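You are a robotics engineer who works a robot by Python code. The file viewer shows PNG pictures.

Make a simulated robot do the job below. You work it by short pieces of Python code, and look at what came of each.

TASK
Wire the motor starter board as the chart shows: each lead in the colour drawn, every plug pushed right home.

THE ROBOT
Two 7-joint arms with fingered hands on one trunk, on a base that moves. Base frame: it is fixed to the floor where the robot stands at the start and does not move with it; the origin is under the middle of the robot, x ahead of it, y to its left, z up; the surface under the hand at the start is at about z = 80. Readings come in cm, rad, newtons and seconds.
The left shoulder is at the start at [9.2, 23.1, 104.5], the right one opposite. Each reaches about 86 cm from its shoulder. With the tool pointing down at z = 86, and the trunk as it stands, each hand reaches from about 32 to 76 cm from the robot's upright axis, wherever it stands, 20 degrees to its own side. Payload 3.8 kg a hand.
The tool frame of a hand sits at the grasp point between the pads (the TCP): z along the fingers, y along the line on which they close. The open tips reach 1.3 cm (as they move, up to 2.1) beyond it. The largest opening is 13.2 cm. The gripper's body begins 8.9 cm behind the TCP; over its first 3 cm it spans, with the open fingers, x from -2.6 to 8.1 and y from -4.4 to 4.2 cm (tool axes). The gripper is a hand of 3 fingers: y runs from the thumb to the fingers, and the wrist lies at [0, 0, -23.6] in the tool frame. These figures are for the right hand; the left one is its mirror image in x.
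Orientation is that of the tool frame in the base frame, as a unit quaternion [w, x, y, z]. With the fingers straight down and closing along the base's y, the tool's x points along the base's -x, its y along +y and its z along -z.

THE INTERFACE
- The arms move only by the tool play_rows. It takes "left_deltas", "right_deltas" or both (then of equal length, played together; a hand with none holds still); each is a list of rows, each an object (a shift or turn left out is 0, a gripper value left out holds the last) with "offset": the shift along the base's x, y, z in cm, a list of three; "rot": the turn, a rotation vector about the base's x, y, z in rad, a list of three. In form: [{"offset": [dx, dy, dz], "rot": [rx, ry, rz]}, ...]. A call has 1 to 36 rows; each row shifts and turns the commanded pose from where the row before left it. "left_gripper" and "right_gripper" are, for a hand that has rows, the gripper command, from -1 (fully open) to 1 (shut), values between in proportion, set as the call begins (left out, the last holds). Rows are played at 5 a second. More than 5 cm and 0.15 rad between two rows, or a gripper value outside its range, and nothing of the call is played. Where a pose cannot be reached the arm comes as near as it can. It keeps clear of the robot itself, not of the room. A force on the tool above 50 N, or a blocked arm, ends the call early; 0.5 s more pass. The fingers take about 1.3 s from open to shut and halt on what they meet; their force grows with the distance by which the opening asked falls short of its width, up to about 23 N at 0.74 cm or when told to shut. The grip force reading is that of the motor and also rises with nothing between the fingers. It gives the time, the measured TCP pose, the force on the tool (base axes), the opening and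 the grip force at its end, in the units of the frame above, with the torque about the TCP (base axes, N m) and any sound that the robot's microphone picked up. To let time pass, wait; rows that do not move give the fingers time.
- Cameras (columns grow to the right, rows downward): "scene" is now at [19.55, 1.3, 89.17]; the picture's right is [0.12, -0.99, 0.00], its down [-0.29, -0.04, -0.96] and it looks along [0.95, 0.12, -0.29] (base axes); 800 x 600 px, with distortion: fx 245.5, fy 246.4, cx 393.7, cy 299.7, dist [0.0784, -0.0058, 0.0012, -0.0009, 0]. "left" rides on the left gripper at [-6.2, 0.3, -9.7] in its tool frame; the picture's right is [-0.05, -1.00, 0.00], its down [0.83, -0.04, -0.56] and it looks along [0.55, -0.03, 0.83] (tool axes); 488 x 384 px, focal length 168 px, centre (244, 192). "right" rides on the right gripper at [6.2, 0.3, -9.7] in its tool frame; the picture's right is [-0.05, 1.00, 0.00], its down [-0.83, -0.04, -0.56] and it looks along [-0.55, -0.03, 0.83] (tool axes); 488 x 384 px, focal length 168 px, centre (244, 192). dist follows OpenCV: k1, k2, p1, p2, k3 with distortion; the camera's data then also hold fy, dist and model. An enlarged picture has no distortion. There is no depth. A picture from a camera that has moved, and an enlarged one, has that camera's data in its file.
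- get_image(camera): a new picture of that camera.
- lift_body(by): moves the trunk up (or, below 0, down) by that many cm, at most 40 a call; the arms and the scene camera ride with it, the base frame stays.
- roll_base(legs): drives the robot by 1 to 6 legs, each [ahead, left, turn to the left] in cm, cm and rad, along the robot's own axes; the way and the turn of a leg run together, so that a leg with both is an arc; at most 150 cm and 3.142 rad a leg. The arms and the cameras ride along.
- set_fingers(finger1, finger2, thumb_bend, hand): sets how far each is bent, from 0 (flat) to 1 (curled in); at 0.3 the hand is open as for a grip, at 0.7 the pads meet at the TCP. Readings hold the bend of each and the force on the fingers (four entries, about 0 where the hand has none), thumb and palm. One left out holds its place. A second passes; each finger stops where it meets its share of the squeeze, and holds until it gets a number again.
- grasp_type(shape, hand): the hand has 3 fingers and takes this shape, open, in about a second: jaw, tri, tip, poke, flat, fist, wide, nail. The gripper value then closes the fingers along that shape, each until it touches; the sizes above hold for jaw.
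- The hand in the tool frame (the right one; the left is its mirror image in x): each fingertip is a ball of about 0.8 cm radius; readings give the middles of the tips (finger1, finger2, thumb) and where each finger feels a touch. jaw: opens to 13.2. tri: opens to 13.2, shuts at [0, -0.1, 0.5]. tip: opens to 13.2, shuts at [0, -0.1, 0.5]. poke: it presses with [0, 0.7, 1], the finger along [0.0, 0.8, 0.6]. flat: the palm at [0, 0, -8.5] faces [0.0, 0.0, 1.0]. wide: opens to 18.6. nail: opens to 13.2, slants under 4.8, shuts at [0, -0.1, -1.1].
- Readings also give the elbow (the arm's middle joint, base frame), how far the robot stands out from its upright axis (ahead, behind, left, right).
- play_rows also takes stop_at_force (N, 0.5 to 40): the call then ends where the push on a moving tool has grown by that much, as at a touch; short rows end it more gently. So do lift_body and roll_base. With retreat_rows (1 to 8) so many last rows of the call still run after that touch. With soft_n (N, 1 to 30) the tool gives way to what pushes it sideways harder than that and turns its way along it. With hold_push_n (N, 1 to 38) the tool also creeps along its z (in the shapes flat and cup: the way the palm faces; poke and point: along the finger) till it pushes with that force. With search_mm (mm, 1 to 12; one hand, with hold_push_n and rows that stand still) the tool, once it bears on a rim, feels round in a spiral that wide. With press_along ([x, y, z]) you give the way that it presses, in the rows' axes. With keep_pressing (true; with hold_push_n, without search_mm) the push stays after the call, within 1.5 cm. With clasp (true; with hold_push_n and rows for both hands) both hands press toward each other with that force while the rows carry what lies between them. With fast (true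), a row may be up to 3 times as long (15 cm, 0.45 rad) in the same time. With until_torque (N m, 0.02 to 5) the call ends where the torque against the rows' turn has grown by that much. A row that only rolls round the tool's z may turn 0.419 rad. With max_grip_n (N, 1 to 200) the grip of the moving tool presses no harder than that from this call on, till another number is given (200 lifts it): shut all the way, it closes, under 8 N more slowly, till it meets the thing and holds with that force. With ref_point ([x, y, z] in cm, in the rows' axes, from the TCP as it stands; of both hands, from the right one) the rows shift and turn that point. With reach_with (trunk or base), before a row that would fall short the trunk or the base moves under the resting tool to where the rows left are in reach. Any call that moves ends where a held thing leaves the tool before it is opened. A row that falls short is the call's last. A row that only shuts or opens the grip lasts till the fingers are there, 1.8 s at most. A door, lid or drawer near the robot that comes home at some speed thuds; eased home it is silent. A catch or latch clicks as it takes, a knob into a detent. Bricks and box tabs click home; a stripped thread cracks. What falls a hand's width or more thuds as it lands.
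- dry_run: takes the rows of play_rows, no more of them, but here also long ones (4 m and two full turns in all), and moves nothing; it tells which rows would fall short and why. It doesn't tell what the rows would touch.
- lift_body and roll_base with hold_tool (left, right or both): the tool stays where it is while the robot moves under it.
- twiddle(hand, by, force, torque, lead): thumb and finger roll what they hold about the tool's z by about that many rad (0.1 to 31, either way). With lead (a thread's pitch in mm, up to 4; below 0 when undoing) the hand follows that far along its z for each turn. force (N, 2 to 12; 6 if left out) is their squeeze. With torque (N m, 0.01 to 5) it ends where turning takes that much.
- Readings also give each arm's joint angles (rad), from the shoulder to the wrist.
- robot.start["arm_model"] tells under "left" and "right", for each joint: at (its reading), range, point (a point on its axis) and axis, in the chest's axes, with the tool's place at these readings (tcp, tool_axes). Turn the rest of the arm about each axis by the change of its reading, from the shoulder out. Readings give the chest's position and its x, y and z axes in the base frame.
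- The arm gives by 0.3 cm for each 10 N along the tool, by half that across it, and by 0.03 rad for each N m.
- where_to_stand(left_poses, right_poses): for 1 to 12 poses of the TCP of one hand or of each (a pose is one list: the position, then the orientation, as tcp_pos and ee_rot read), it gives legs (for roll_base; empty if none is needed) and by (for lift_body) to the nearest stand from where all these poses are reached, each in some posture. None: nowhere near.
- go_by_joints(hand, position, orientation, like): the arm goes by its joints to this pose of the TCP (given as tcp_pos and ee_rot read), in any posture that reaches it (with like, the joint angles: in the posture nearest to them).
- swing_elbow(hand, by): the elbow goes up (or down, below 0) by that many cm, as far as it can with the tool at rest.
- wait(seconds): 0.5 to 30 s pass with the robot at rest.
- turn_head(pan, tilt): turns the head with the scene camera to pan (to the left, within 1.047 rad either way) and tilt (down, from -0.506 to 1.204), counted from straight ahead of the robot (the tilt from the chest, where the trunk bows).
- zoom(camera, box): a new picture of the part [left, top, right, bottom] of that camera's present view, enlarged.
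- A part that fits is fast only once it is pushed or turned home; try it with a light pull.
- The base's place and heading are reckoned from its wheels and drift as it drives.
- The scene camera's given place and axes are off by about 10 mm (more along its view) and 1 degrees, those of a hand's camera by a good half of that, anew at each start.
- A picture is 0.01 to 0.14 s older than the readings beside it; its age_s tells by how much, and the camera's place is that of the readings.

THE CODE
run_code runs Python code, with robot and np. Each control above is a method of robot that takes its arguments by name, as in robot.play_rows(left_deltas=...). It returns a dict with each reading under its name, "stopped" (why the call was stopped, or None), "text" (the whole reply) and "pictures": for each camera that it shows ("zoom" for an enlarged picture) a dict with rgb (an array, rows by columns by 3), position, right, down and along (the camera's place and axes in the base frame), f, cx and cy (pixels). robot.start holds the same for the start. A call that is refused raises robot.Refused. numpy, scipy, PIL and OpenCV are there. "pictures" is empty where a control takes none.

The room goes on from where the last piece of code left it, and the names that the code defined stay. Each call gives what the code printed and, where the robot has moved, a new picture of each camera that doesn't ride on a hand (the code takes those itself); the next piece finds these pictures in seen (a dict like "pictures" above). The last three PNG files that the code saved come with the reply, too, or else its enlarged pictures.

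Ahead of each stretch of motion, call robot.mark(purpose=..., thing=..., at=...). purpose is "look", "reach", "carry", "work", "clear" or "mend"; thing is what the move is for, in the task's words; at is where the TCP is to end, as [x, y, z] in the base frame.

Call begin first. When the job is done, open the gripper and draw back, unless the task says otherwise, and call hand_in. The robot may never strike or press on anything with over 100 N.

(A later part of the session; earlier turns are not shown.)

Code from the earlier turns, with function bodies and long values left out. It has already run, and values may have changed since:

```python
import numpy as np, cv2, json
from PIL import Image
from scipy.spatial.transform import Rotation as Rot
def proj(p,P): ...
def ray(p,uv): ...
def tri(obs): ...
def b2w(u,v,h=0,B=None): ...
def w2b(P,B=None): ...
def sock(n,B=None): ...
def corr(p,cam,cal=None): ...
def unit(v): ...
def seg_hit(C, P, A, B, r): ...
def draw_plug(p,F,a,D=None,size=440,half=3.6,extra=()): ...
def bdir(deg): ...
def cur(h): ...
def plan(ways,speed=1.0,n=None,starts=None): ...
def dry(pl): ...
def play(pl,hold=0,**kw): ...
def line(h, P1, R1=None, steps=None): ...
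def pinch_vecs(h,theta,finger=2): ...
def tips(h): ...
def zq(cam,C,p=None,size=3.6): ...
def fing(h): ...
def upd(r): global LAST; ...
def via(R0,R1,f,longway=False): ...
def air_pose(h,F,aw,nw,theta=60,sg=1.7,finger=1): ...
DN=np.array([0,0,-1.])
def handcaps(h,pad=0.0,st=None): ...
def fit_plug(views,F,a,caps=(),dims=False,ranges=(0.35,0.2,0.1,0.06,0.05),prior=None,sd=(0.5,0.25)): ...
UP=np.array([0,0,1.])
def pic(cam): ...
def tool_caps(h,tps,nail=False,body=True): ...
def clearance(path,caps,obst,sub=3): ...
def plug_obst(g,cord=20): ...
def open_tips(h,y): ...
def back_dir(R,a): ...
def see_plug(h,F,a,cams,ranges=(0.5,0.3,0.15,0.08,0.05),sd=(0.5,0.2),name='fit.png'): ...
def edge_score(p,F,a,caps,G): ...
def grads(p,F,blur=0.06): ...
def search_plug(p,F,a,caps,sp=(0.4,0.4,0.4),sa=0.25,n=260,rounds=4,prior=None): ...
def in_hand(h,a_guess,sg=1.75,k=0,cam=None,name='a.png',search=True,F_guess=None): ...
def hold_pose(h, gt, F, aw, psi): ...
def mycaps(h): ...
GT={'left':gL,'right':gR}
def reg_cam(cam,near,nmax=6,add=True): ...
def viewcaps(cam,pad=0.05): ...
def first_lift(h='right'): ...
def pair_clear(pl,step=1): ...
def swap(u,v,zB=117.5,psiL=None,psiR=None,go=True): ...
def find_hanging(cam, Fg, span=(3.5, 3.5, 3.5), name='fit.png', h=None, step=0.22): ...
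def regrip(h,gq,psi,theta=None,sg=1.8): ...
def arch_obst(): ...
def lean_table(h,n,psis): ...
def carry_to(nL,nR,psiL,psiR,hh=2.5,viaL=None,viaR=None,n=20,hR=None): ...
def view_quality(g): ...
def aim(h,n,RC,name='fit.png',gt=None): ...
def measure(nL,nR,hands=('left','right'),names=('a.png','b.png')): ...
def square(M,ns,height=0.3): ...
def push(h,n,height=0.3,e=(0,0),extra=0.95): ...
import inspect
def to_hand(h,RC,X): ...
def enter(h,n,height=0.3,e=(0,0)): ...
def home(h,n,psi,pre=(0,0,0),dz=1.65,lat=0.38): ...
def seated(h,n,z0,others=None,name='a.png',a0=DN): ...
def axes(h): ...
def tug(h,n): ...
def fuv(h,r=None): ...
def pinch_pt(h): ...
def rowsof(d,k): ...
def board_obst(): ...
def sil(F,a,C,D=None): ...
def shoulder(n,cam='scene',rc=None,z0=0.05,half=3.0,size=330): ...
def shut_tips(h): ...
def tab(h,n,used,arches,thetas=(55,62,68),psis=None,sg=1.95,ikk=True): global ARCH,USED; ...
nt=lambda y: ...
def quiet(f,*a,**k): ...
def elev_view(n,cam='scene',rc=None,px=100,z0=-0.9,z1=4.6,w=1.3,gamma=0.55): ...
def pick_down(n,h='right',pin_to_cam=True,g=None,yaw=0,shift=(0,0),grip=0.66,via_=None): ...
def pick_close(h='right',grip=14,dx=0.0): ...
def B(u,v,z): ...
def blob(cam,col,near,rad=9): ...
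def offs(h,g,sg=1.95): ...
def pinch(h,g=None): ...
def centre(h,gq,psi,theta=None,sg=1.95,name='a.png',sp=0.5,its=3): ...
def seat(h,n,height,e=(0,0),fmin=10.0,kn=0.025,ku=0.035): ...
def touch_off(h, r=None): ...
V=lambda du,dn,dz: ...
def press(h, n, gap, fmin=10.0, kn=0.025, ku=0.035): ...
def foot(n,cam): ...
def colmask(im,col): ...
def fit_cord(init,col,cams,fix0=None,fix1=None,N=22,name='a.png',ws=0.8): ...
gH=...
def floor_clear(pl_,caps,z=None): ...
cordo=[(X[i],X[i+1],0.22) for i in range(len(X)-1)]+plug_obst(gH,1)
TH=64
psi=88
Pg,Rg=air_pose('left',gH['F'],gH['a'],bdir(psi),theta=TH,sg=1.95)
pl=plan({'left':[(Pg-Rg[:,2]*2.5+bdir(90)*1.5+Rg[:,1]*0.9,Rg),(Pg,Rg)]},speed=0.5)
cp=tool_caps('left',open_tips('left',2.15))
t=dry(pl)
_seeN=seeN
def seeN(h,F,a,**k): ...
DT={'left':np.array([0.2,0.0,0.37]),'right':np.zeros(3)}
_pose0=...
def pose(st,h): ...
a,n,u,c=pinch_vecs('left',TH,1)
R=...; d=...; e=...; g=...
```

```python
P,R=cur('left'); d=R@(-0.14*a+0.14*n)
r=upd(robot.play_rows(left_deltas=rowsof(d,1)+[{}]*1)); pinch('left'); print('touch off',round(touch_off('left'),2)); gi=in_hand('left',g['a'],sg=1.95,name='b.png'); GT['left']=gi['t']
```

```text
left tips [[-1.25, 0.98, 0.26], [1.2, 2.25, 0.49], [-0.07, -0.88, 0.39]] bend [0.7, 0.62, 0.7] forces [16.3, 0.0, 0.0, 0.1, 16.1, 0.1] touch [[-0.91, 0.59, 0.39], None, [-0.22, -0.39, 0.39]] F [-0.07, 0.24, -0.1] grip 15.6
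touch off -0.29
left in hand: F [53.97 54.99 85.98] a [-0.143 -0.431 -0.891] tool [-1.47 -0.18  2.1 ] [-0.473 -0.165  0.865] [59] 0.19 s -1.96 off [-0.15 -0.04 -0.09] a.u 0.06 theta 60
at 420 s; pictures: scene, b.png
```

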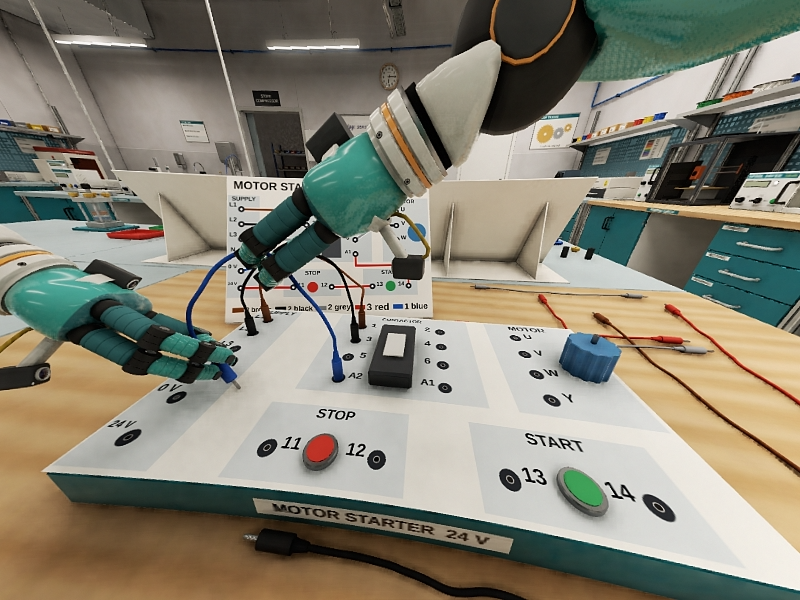

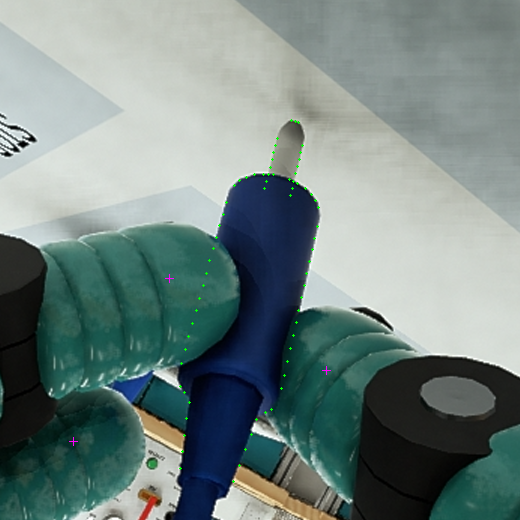

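```python
P0,R0=cur('right'); Pl,Rl=cur('left')
PL1,RL1=hold_pose('left',GT['left'],sock('0V')+[0,0,2.3],DN,72)
P3,R3=air_pose('right',sock('3'),DN,bdir(-85),theta=58,sg=2.0); Pw=P3+back_dir(R3,DN)*4.0+[0,0,4.5]
pl=plan({'left':[(Pl*0.7+PL1*0.3+[0,0,1.5],via(Rl,RL1,0.3)),(PL1+[0,0,0.8],via(Rl,RL1,0.9)),(PL1,RL1)],'right':[(P0-R0[:,2]*4.5,R0),(b2w(23,11,15),via(R0,R3,0.6)),(Pw,R3)]},n=13)
t=dry(pl); cp=tool_caps('right',open_tips('right',2.3)); print(t,pair_clear(pl),clearance(pl['right'],cp,cordo[:12]),clearance(pl['right'],cp,arch_obst()),clearance(pl['right'],cp,board_obst()),floor_clear(pl['left'],mycaps('left')))
assert 'every row' in t
robot.mark(purpose='carry',thing='blue lead to socket 0V',at=[float(x) for x in PL1])
pl={k:(np.vstack([v[0][:1],v[0]]),Rot.from_quat(np.vstack([v[1].as_quat()[:1],v[1].as_quat()]))) for k,v in pl.items()}
r=play(pl,hold=2,right_gripper=0.6,max_grip_n=24); fing('left'); print(round(touch_off('left'),2))
def measure1(h,n,name='a.png',cams=None):
    o_='left' if h=='right' else 'right'
    RC={c_:quiet(reg_cam,c_,[n],4) for c_ in (cams or ('scene',h,o_))}; g=aim(h,n,RC,name); g['RC']=RC
    if g['ok']: GT[h]=g['t']
    return g
gA=measure1('left','0V')
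```

```text
every row is in reach (7.66, 0) (0.7, {'row': np.float64(0.0), 'cap': 5, 'ob': 10}) (2.29, {'row': np.float64(13.0), 'cap': 5, 'ob': 14}) (2.99, {'row': np.float64(13.0), 'cap': 5, 'ob': 35}) 2.24
STOPPED stopped in row 8 (left hand): the held thing left the tool; the commanded pose is now the measured one
left at [54.23 57.95 89.82] off [ 0.5  -2.57  0.48] ang 15.98 F [-0.2, 0.6, -0.2] q [ 0.77  1.51 -0.92  1.9  -0.92  0.81  0.84]
right at [ 54.62  42.05 100.45] off [-5.38  2.59  8.89] ang 26.0 F [-0.7, 0.5, -0.1] q [ 1.74  0.87 -1.54  1.9   1.7  -0.48 -1.52]
['stopped in row 8 (left hand): the held thing left the tool; the commanded pose is now the measured one']
left tips [[-1.17, -0.5, -0.5], [1.2, 2.25, 0.49], [0.0, -1.27, 0.5]] bend [0.78, 0.62, 0.69] forces [0.0, 0.0, 0.0, 0.0, 0.1, 0.1] touch None F [-0.2, 0.6, -0.2] grip 0.1
9.0
left 0V tip-hole [-0.2  -2.99  1.46] tilt 13.7 [-0.156 -0.179] ['scene', 'left', 'right'] [(1, 0.019), (0, 9), (10, 0.027)] False tool [-1.95 -0.03  1.89] [-0.561 -0.133  0.817]
at 423 s; pictures: scene, a.png
```

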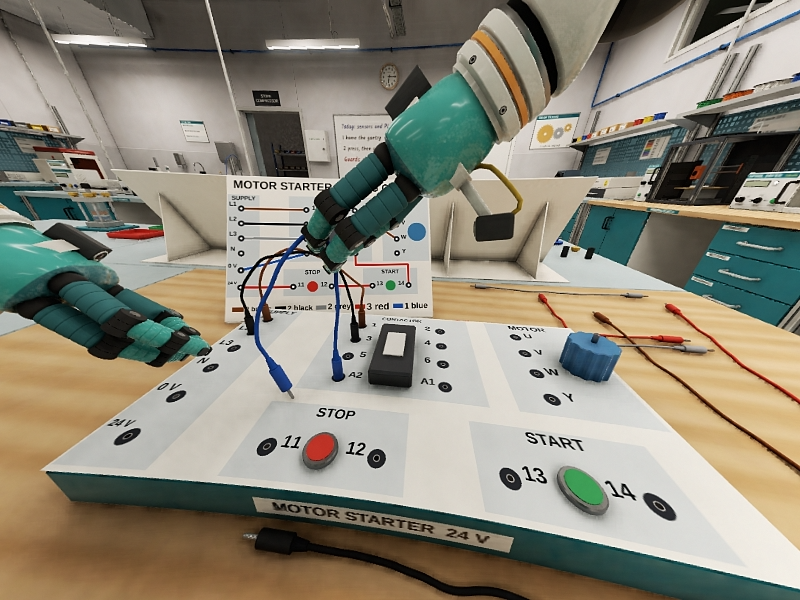

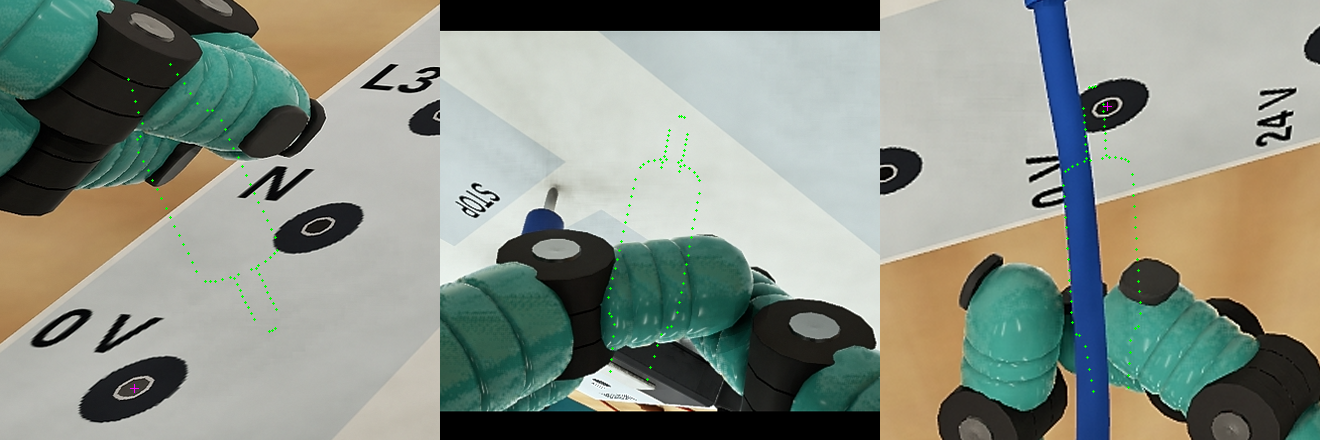

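```python
fing('right'); print(LAST['text'])
Image.fromarray(np.hstack([np.asarray(pic(c)['rgb']).astype(np.uint8) for c in ('left','right')])).resize((1708,672),Image.LANCZOS).save('b.png')
Z=zq('scene',b2w(29,7,9),size=10); Image.fromarray(np.asarray(Z['rgb']).astype(np.uint8)).save('c.png')
```

```text
right tips [[1.25, 2.1, 0.53], [-1.17, 2.16, 0.47], [-0.04, -2.17, 0.41]] bend [0.62, 0.62, 0.63] forces [0.0, 0.0, 0.0, 0.0, 0.1, 0.1] touch None F [-0.7, 0.5, -0.1] grip 0.0
clock: 422.3
left_tcp_pos: [54.14, 58.34, 89.96]
left_ee_rot: [0.332, 0.789, -0.481, 0.19]
left_ft_force: [-0.2, 0.6, -0.2]
left_torque: [0.0, 0.0, -0.01]
left_gripper_width: 0.22
left_finger_force: 0.1
left_shape: fingers
left_bend: [0.78, 0.62, 0.69]
left_finger forces: [0.0, 0.0, 0.0, 0.0, 0.1, 0.1]
left_fingertips: [[-1.17, -0.5, -0.5], [1.2, 2.25, 0.49], [0.0, -1.27, 0.5]]
left_joint angles: [0.773, 1.506, -0.923, 1.899, -0.915, 0.81, 0.84]
left_elbow: [33.06, 93.09, 116.26]
right_tcp_pos: [54.62, 42.05, 100.45]
right_ee_rot: [0.317, -0.476, 0.78, 0.252]
right_ft_force: [-0.7, 0.5, -0.1]
right_torque: [0.0, 0.01, 0.02]
right_gripper_width: 2.5
right_finger_force: 0.0
right_shape: jaw
right_bend: [0.62, 0.62, 0.63]
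right_finger forces: [0.0, 0.0, 0.0, 0.0, 0.1, 0.1]
right_fingertips: [[1.25, 2.1, 0.53], [-1.17, 2.16, 0.47], [-0.04, -2.17, 0.41]]
right_joint angles: [1.735, 0.866, -1.538, 1.899, 1.705, -0.48, -1.518]
right_elbow: [34.96, 0.13, 123.87]
left joints allow a turn about the tool's z of: [4.014, -2.967]
right joints allow a turn about the tool's z of: [5.411, -1.396]
trunk travel left (down, up): [-47.4, 0.7]
robot x, y, heading: [10.18, 41.75, -0.189]
stands out: [50.1, 28.0, 61.5, 43.0]
chest position: [8.69, 42.0, 117.75]
chest axes: [[0.9699, -0.1846, -0.1586], [0.1869, 0.9824, -0.0003], [0.1559, -0.0294, 0.9873]]
head pan, tilt: [0.101, 0.45]
stopped in row 8 (left hand): the held thing left the tool; the commanded pose is now the measured one
at 423 s; pictures: b.png, c.png
```

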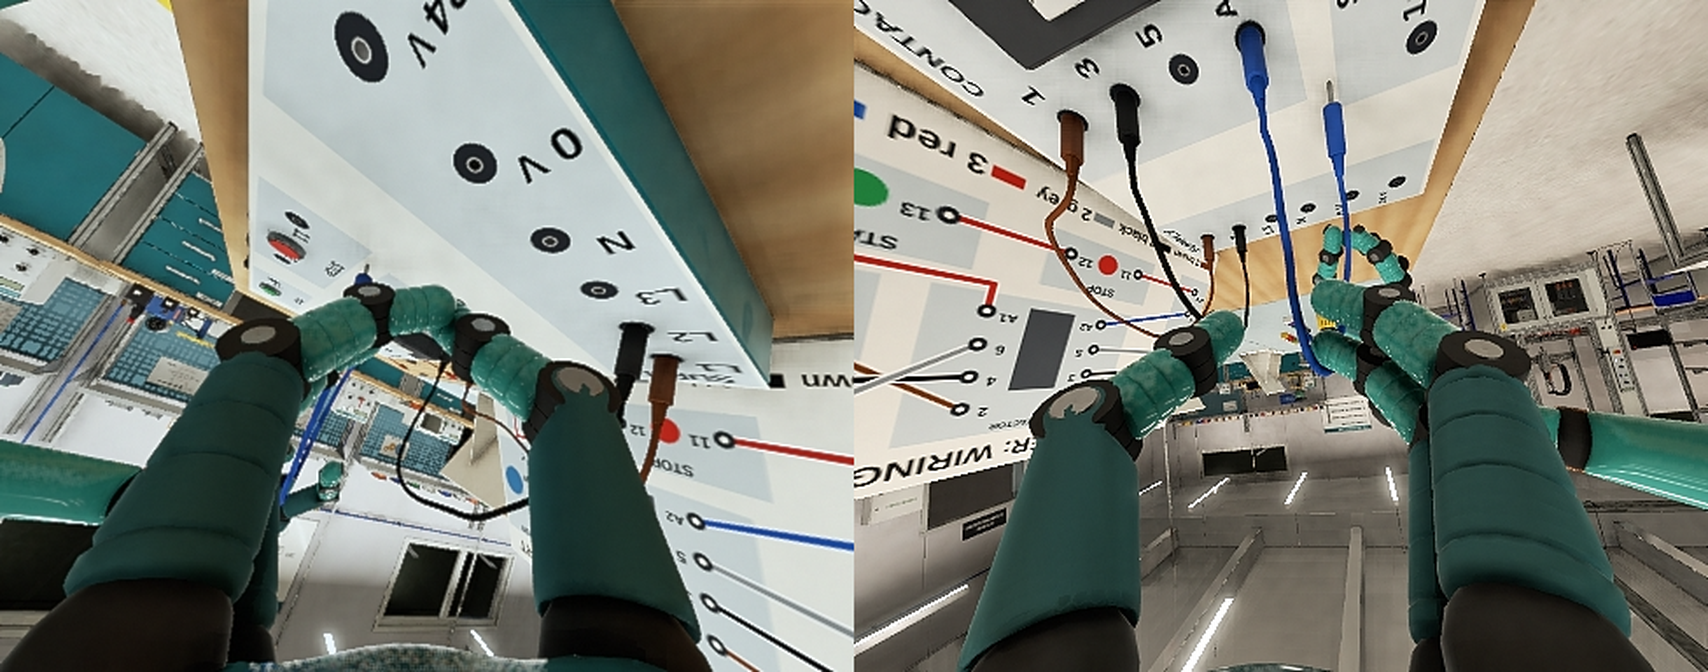

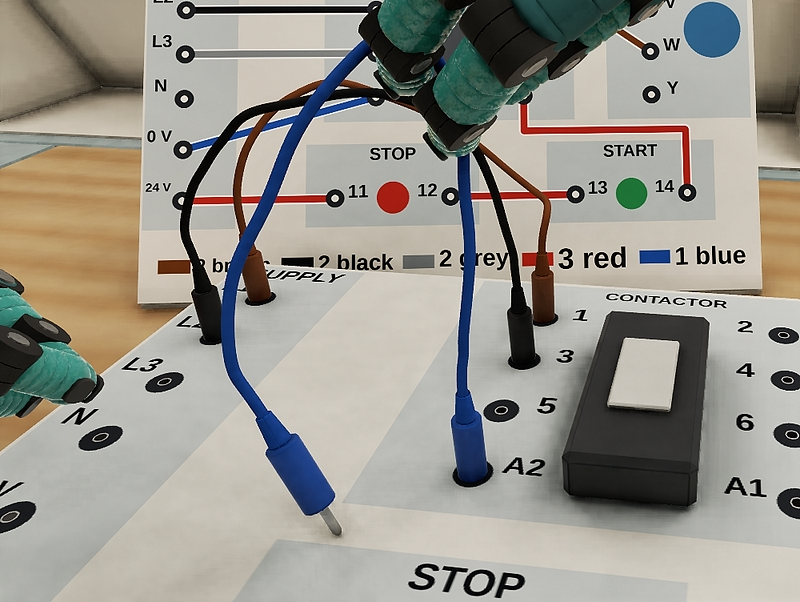

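```python
DT['left']=np.array([0.15,0,0.27])
gH=see_plug('left',b2w(32.3,4.2,1.3),unit(b2w(-0.33,-0.05,-0.93)-b2w(0,0,0)),['scene','right'],ranges=(0.9,0.6,0.4,0.25,0.15,0.08,0.05),sd=(1,0.4),name='b.png'); print(w2b(gH['F']),w2b(gH['tip']),gH['a']@bdir(90),gH['a']@bdir(180),gH['a'][2])
bt=gH['F']-gH['a']*4; t2=tips('right')[1]; print(w2b(t2))
init=[sock('A2')+[0,0,4],b2w(27.3,8.5,8),b2w(27,8,13),t2+[0,0,1.0],b2w(30,6,14),b2w(33,5,10),b2w(34.5,4.6,7),bt]
X=fit_cord(init,'blue',['scene','right'],(sock('A2')+[0,0,4],UP),(bt,-gH['a']),name='c.png',ws=1.3); print(np.array([w2b(x) for x in X[6:]]).round(1))
cordo=[(X[i],X[i+1],0.22) for i in range(len(X)-1)]+plug_obst(gH,1); P,R=cur('right'); TH=62
for psi in (75,88):
    Pg,Rg=air_pose('left',gH['F'],gH['a'],bdir(psi),theta=TH,sg=1.95)
    pl=plan({'left':[(Pg-Rg[:,2]*2.0+bdir(90)*2.0+Rg[:,1]*0.9,Rg),(Pg,Rg)]},speed=0.5); n_=len(pl['left'][0]); cp=tool_caps('left',open_tips('left',2.15))
    print(psi,n_,dry(pl)[:80],clearance(pl['left'],cp,cordo),floor_clear(pl['left'],cp),pair_clear({**pl,'right':(np.array([P]*n_),Rot.from_matrix([R]*n_))}))
Image.fromarray(elev_view('A2',px=120)).save('a.png')
```

```text
left ['scene', 'right'] F [50.52 49.1  85.96] a [-0.414 -0.533 -0.738] tool [1.46 4.86 9.18] [-0.311  0.285  0.907] [16, 19] 0.22 tips(s,d) [(-9.49, 6.27), (-8.55, 3.07), (-9.16, 5.57)]
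[32.0868666   3.91403005  1.4565714 ] [31.26145633  3.49791591  0.44541024] -0.6024892537363781 -0.3037329521004949 -0.738073839761647
[27.51132736  7.63144209 16.87623032]
length 28.0 [21, 17]
[[26.6  8.7 11.9]
 [26.5  8.6 13.2]
 [26.8  8.5 14.5]
 [27.5  8.1 15.6]
 [28.6  7.5 16.2]
 [29.8  7.  16.1]
 [30.7  6.7 15.2]
 [31.3  6.5 14.1]
 [32.   6.4 12.9]
 [32.7  6.3 11.8]
 [33.4  6.2 10.6]
 [33.9  6.   9.4]
 [34.3  5.9  8.1]
 [34.4  5.9  6.8]
 [34.9  5.7  5.5]
 [34.4  5.2  4.4]]
75 15 every row is in reach (-0.18, {'row': np.float64(11.0), 'cap': 5, 'ob': 19}) 0.42 (9.0, 14)
88 13 every row is in reach (0.36, {'row': np.float64(9.3), 'cap': 5, 'ob': 19}) 0.56 (9.4, 12)
at 423 s; pictures: scene, b.png, c.png, a.png
```

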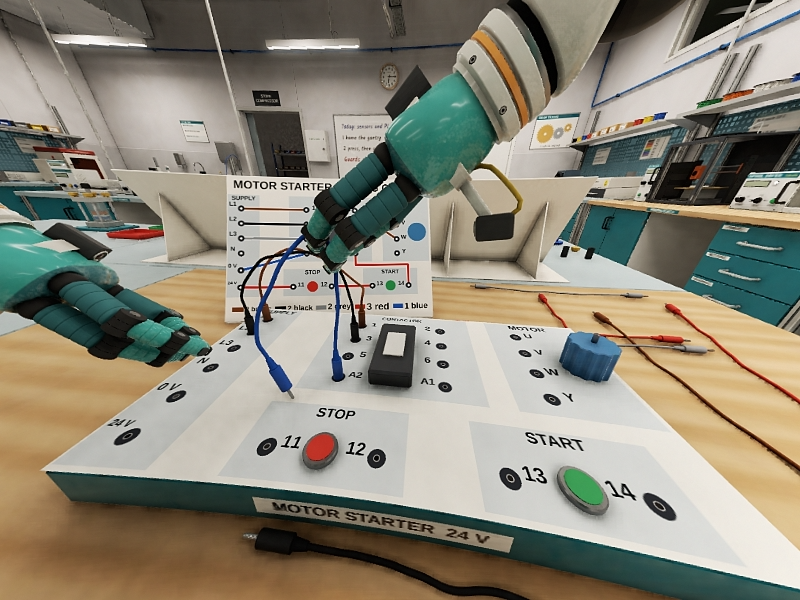

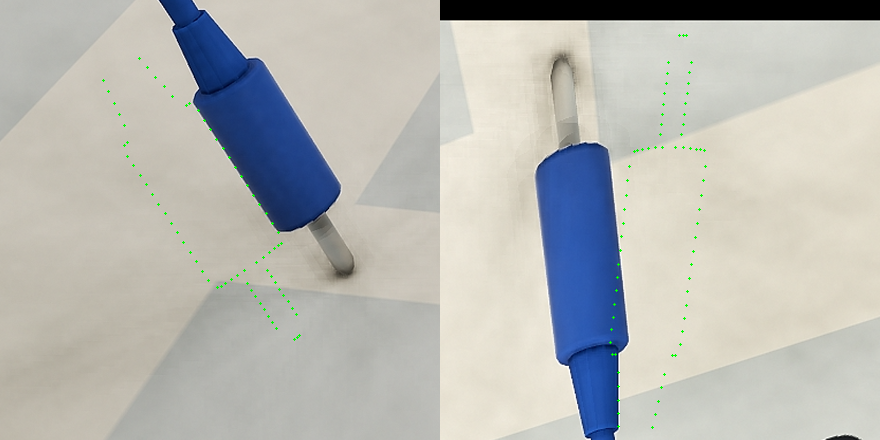

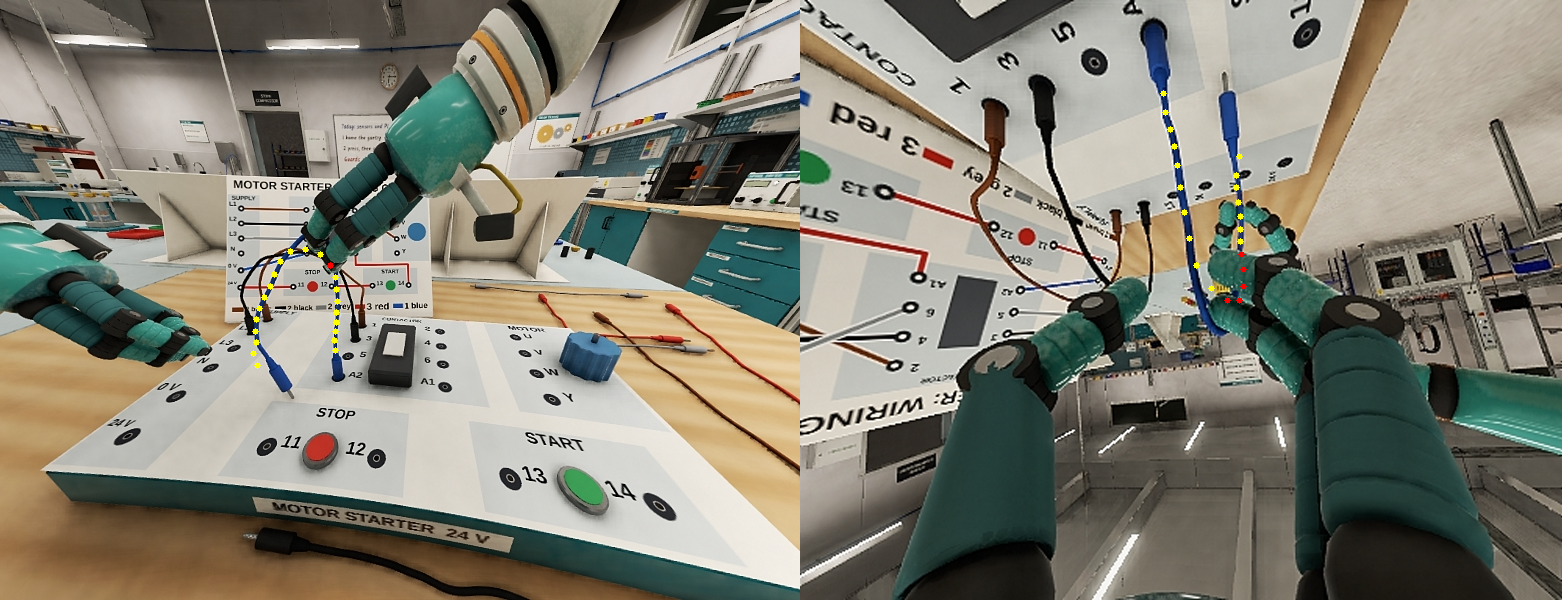

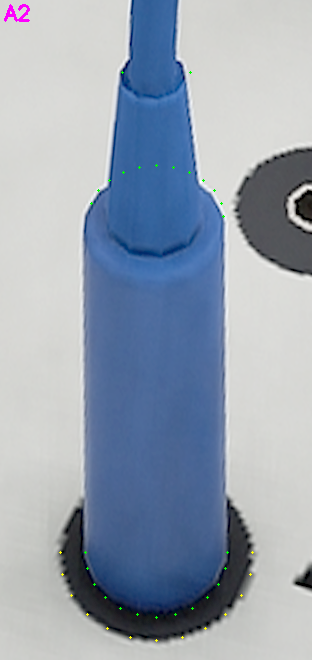

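```python
ps=corr(pic('scene'),'scene'); pr=corr(pic('right'),'right'); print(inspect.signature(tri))
def tri2(views,uvs):
    A=np.zeros((3,3)); b=np.zeros(3)
    for p,uv in zip(views,uvs):
        d=ray(p,np.array(uv,float)); M_=np.eye(3)-np.outer(d,d); A+=M_; b+=M_@np.array(p['position'])
    return np.linalg.solve(A,b)
T_=tri2([ps,pr],[(292.5,398.5),((1330-854)/1.75,79/1.75)]); Q_=tri2([ps,pr],[(269,359),((1340-854)/1.75,176/1.75)]); print(w2b(T_),w2b(Q_),np.linalg.norm(T_-Q_))
a0=unit(T_-Q_); gH=see_plug('left',T_-a0*1.37,a0,['scene','right'],ranges=(0.4,0.25,0.15,0.08,0.05),sd=(1,0.4),name='b.png'); print(w2b(gH['F']),w2b(gH['tip']),gH['a']@bdir(90),gH['a']@bdir(180),gH['a'][2])
bt=gH['F']-gH['a']*4
X=fit_cord(list(X[:-2])+[bt],'blue',['scene','right'],(sock('A2')+[0,0,4],UP),(bt,-gH['a']),name='c.png',ws=1.3); print(np.array([w2b(x) for x in X[14:]]).round(1))
cordo=[(X[i],X[i+1],0.22) for i in range(len(X)-1)]+plug_obst(gH,1); P,R=cur('right'); TH=62
for psi in (75,88):
    Pg,Rg=air_pose('left',gH['F'],gH['a'],bdir(psi),theta=TH,sg=1.95)
    pl=plan({'left':[(Pg-Rg[:,2]*2.0+bdir(90)*2.0+Rg[:,1]*0.9,Rg),(Pg,Rg)]},speed=0.5); n_=len(pl['left'][0]); cp=tool_caps('left',open_tips('left',2.15))
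    print(psi,n_,dry(pl)[:80],clearance(pl['left'],cp,cordo),floor_clear(pl['left'],cp),pair_clear({**pl,'right':(np.array([P]*n_),Rot.from_matrix([R]*n_))}))
```

```text
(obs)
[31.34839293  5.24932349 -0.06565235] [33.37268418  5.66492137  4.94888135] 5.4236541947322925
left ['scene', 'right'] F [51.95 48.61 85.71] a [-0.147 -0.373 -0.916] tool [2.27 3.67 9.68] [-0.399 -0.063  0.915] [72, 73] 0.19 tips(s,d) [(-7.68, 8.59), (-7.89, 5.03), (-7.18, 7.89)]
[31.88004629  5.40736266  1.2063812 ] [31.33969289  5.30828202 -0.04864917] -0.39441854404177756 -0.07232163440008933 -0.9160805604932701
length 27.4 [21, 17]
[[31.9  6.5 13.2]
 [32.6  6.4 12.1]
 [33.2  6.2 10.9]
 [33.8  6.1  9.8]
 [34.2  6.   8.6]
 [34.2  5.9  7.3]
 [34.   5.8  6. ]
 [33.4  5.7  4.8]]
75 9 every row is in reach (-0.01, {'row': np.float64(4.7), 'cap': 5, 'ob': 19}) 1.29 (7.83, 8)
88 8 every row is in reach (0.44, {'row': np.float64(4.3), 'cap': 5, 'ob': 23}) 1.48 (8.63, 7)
at 423 s; pictures: scene, b.png, c.png
```

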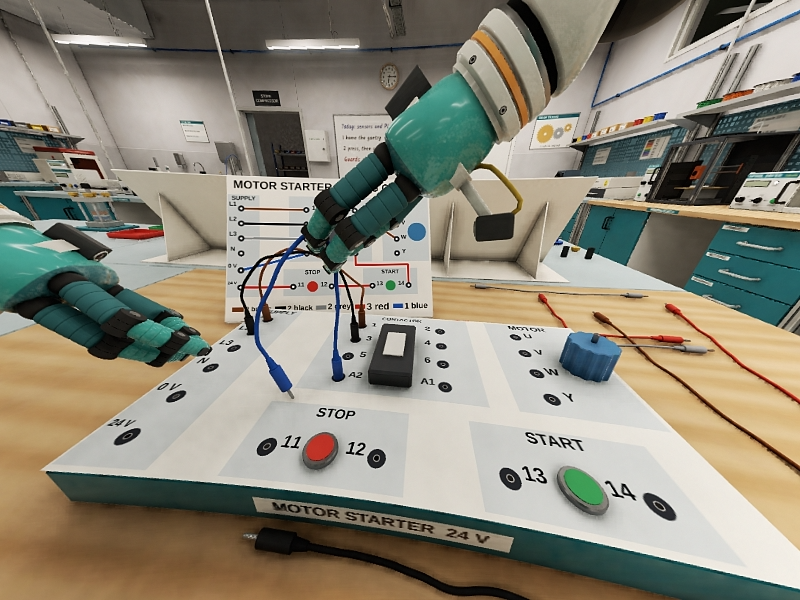

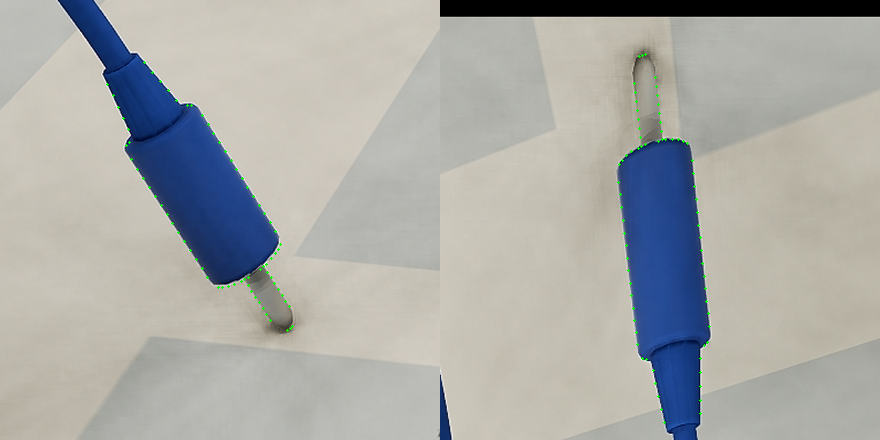

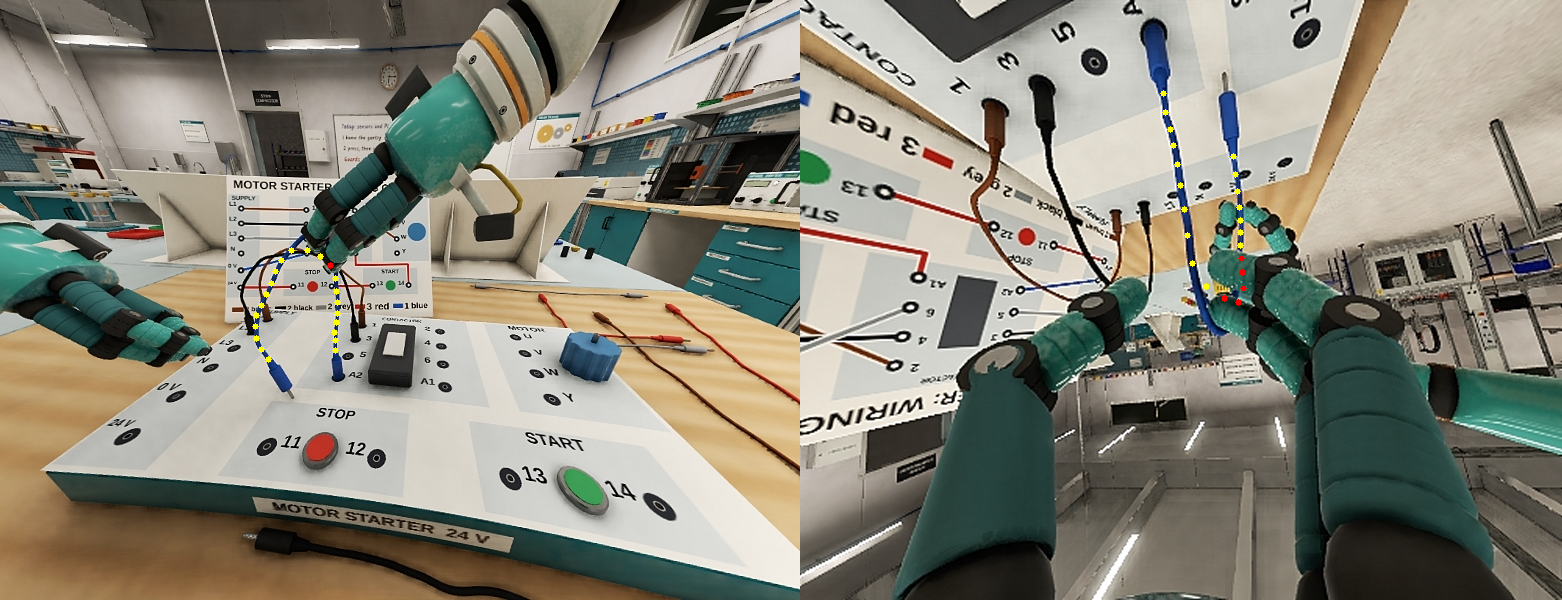

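```python
def centre(h,gq,sg=1.95,name='a.png',sp=0.5,its=3,tol=0.12,cams=None):
    prev=None
    for it in range(its):
        g=seeN(h,gq['F'],gq['a'],sp=sp if it==0 else 0.2,name=name,cams=cams)
        if g['med']>0.55 or g['n'][0]<40: print('poor fit'); return g,False
        P,R=cur(h); a,n,u,c=pinch_vecs(h,TH,1); dv=unit(g['F']-np.array(g['V'][0]['position']))
        Fe=g['F']-dv*((g['F']-g['F1'])@dv)*0.35          # weigh the own view's depth a little
        d=R.T@(Fe-g['a']*sg-P)-c; e=np.array([d@a,d@n,d@u]); ang=np.degrees(np.arccos(np.clip(g['a']@(R@a),-1,1)))
        y=np.array([0,1.,0]); y=y-a*(a@y); ew=e[1]-e[2]*(y@n)/(y@u)      # what is left once the fingers have pushed it along y
        print('off (a,n,u)',e.round(2),'across',round(ew,2),'angle',round(ang,1)); g['e']=ew
        if abs(e[0])<0.2 and abs(ew)<tol and abs(e[2])<0.35 and ang<7: return g,True
        if it==its-1 or (prev is not None and np.linalg.norm(g['F']-prev)>0.45): print('plug moved or not centred'); return g,False
        Pg,Rg=air_pose(h,Fe,g['a'],R@n,theta=TH,sg=sg); prev=g['F']
        if ang<3: Rg=R; Pg=P+R@d
        quiet(play,line(h,Pg,Rg,[0.5,1.0] if ang<8 else [0.2,0.5,0.8,1.0]),hold=2); gq=g
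    return g,False
Pg,Rg=air_pose('left',gH['F'],gH['a'],bdir(87),theta=TH,sg=1.95)
pl=plan({'left':[(Pg-Rg[:,2]*2.0+bdir(90)*2.0+Rg[:,1]*0.9,Rg),(Pg,Rg)]},n=10)
robot.mark(purpose='mend',thing='blue lead: take the slipped plug again',at=[float(x) for x in Pg])
r=play(pl,hold=2,left_gripper=0.6)
g,ok=centre('left',gH,sp=0.3); print(ok)
if ok: pinch('left'); print('touch off',round(touch_off('left'),2)); gi=in_hand('left',g['a'],sg=1.95,name='b.png'); GT['left']=gi['t']
```

```text
left at [52.58 49.14 88.01] off [-0.05 -0.09 -0.06] ang 0.24 F [-0.18, -0.02, 0.39] q [ 0.85  1.31 -1.01  1.92 -1.02  0.72  1.03]
left ['left', 'scene', 'right'] F [51.97 48.34 85.85] a [-0.086 -0.363 -0.928] [69, 42, 45] 0.72 score 69 vs own view -0.3
  own lateral shift [ 0.   -0.02  0.  ] 0.49
off (a,n,u) [ 0.09 -0.46 -0.05] across -0.49 angle 3.7
left ['left', 'scene', 'right'] F [52.   48.32 85.81] a [-0.092 -0.343 -0.935] [68, 37, 55] 0.75 score 62 vs own view -0.01
  own lateral shift [ 0.   -0.03  0.  ] 0.21
off (a,n,u) [-0.07  0.05 -0.02] across 0.04 angle 0.5
True
left tips [[-1.23, 0.99, 0.19], [1.23, 2.12, 0.68], [-0.01, -0.92, 0.42]] bend [0.7, 0.62, 0.7] forces [16.9, 0.1, 0.1, 0.0, 16.9, 0.0] touch [[-0.92, 0.57, 0.13], None, [-0.36, -0.39, 0.4]] F [0.14, 0.02, 0.37] grip 16.7
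touch off 0.01
left in hand: F [51.97 48.24 85.9 ] a [-0.11  -0.376 -0.92 ] tool [-1.43 -0.22  1.93] [-0.452 -0.14   0.881] [60] 0.28 s -1.83 off [-0.05  0.05 -0.02] a.u 0.04 theta 62
at 428 s; pictures: scene, a.png, b.png
```

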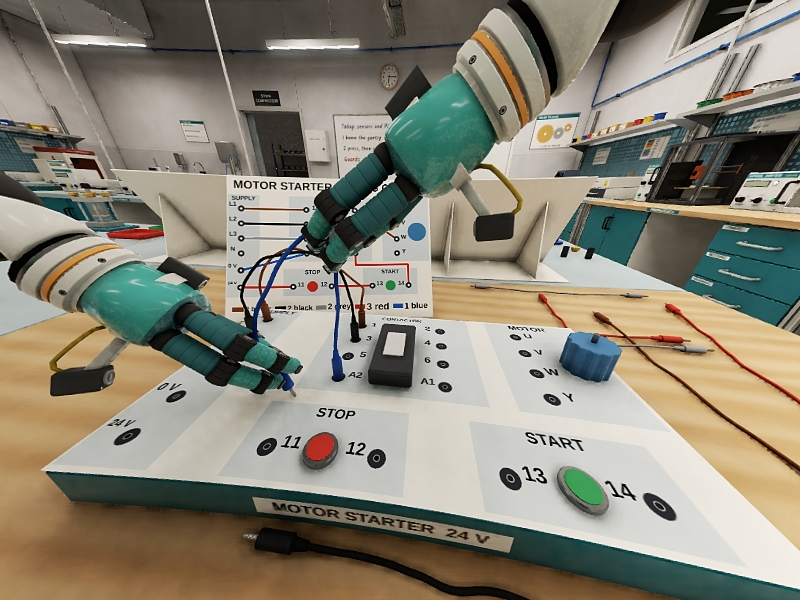

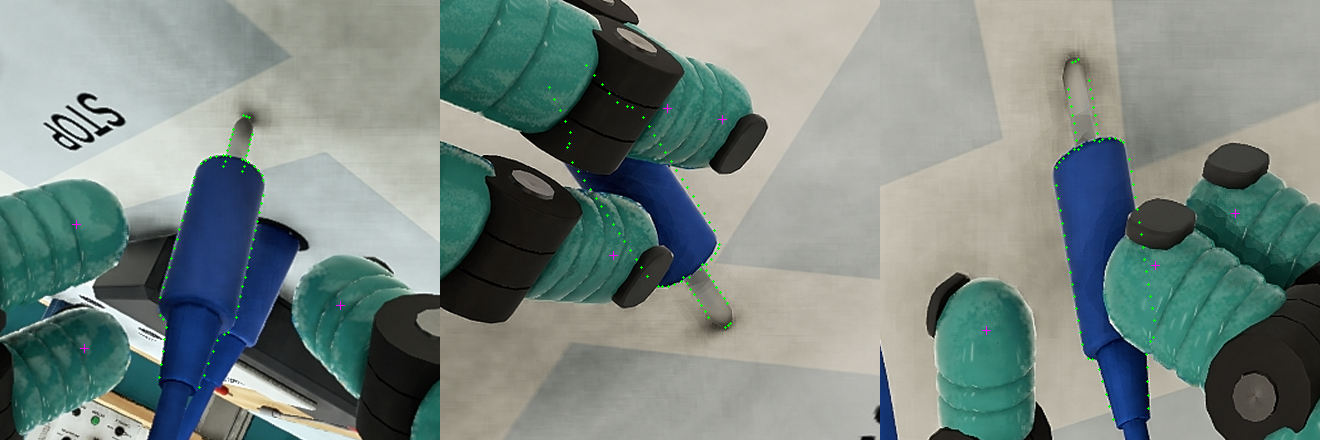

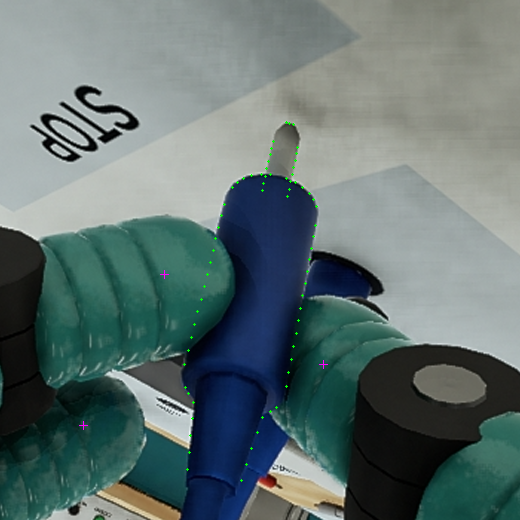

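```python
P0,R0=cur('right'); d=bdir(-15)*1.8+[0,0,-0.9]
robot.mark(purpose='clear',thing='blue lead: slip the right finger out of its cord',at=[float(x) for x in P0+d])
r=play(line('right',P0+d,None,[0.3,0.7,1.0]),hold=2,right_gripper=0.4); print(round(touch_off('left'),2))
Image.fromarray(np.asarray(pic('right')['rgb']).astype(np.uint8)).resize((854,672),Image.LANCZOS).save('b.png')
Z=zq('scene',b2w(29,7,13),size=7); Image.fromarray(np.asarray(Z['rgb']).astype(np.uint8)).save('c.png')
```

```text
right at [52.67 41.97 99.63] off [-0.06  0.16  0.02] ang 0.0 F [0.24, -0.03, -0.08] q [ 1.74  0.89 -1.57  1.97  1.6  -0.44 -1.41]
0.02
at 429 s; pictures: scene, b.png, c.png
```

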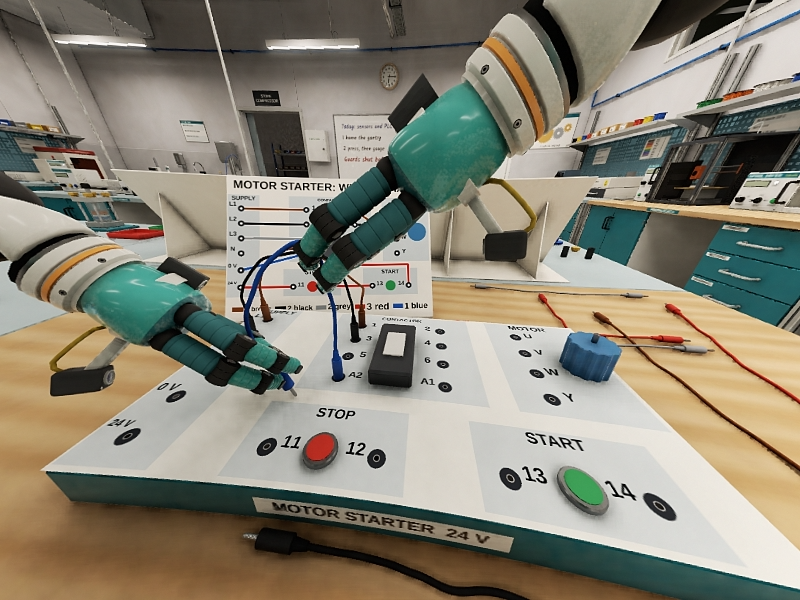

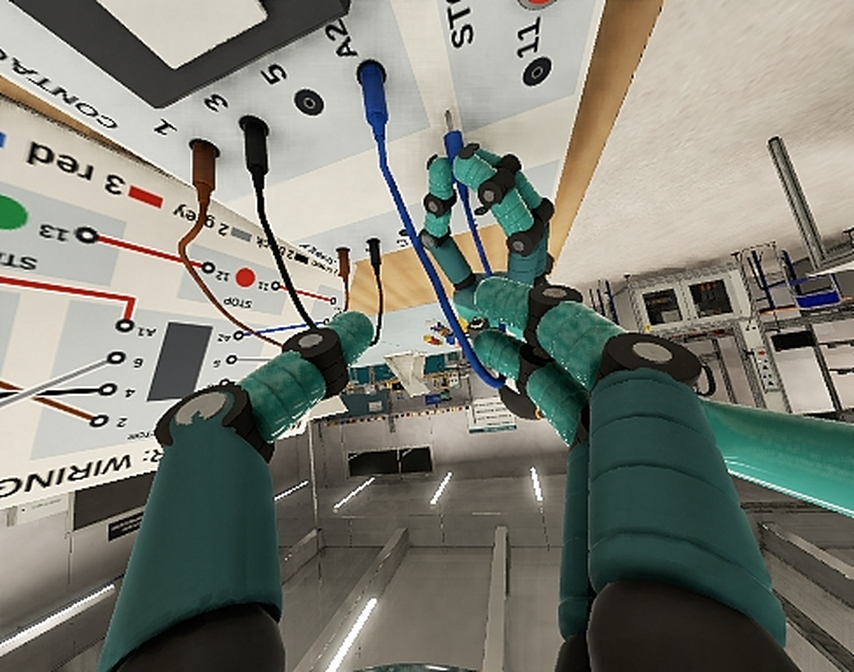

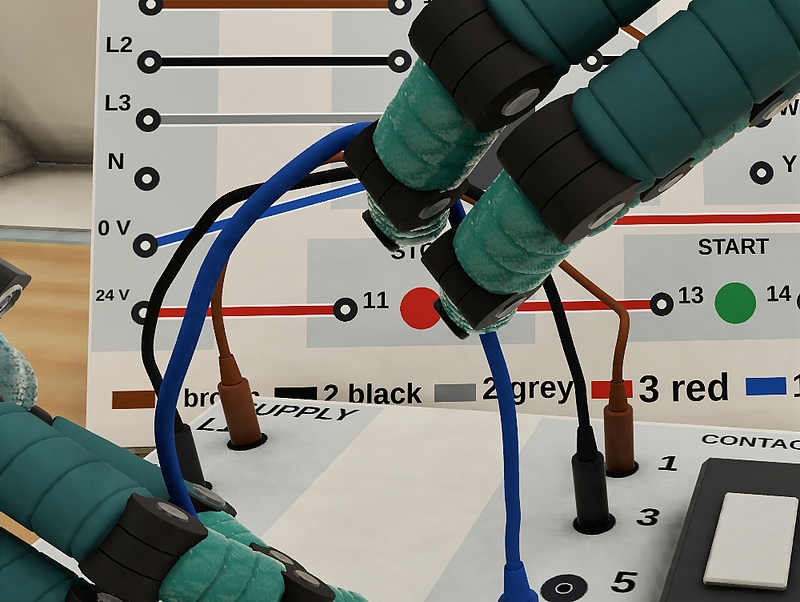

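```python
P0,R0=cur('right'); Pl,Rl=cur('left'); print(w2b(P0),[w2b(t).round(1) for t in tips('right')])
PL1,RL1=hold_pose('left',GT['left'],sock('0V')+[0,0,2.3],DN,75); PR1=b2w(28.0,7.3,9.5)
pl=plan({'left':[(Pl*0.75+PL1*0.25+[0,0,1.3],via(Rl,RL1,0.3)),(PL1+[0,0,0.6],via(Rl,RL1,0.9)),(PL1,RL1)],'right':[(PR1,R0)]},n=13)
cp=tool_caps('right',open_tips('right',3.3)); t=dry(pl)
f2=pl['right'][0]+pl['right'][1].apply([-1.2,3.3,0.3])+[0,0,1]; bb=pl['left'][0]+pl['left'][1].apply(GT['left'][0]-GT['left'][1]*4)
print(t,pair_clear(pl),clearance(pl['right'],cp,board_obst()),clearance(pl['right'],cp,arch_obst()),floor_clear(pl['left'],mycaps('left')),(np.linalg.norm(f2-sock('A2')-[0,0,4],axis=1)+np.linalg.norm(f2-bb,axis=1)).round(1))
assert 'every row' in t and pair_clear(pl)[0]>1
robot.mark(purpose='carry',thing='blue lead to socket 0V',at=[float(x) for x in PL1])
r=play(pl,hold=2); fing('left'); print(round(touch_off('left'),2))
gA=measure1('left','0V')
Image.fromarray(np.asarray(pic('right')['rgb']).astype(np.uint8)).resize((854,672),Image.LANCZOS).save('b.png')
```

```text
[25.35086737  7.66110925 15.18706644] [array([25.6,  4.8, 14.3]), array([27.3,  5.3, 15.9]), array([24.9, 10.5, 14.6])]
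every row is in reach (6.86, 3) (3.01, {'row': np.float64(13.0), 'cap': 10, 'ob': 38}) (5.35, {'row': np.float64(13.0), 'cap': 10, 'ob': 14}) 2.11 [27.4 27.  26.1 25.1 24.4 24.1 24.  24.1 24.1 24.3 24.6 24.6 24.4 24.2]
left at [53.56 60.41 89.15] off [-0.06  0.06 -0.03] ang 0.61 F [-0.01, -0.25, -0.43] q [ 0.95  1.56 -1.06  2.05 -1.31  0.86  1.13]
right at [52.91 44.63 93.94] off [-0.15  0.19 -0.06] ang 0.03 F [0.2, 0.33, -0.03] q [ 1.66  0.76 -1.63  1.9   1.36 -0.38 -1.25]
left tips [[-1.17, 1.12, 0.15], [1.23, 2.12, 0.68], [-0.01, -0.92, 0.42]] bend [0.7, 0.62, 0.7] forces [16.6, 0.0, 0.0, 0.0, 16.7, 0.1] touch [[-0.9, 0.66, 0.3], None, [-0.29, -0.38, 0.4]] F [-0.01, -0.25, -0.43] grip 16.9
-0.1
left 0V tip-hole [0.09 0.15 1.06] tilt 2.8 [ 0.043 -0.024] ['scene', 'left', 'right'] [(28, 0.005), (24, 0.005), (15, 0.006)] True tool [-1.44 -0.21  1.8 ] [-0.419 -0.166  0.893]
at 432 s; pictures: scene, a.png, b.png
```

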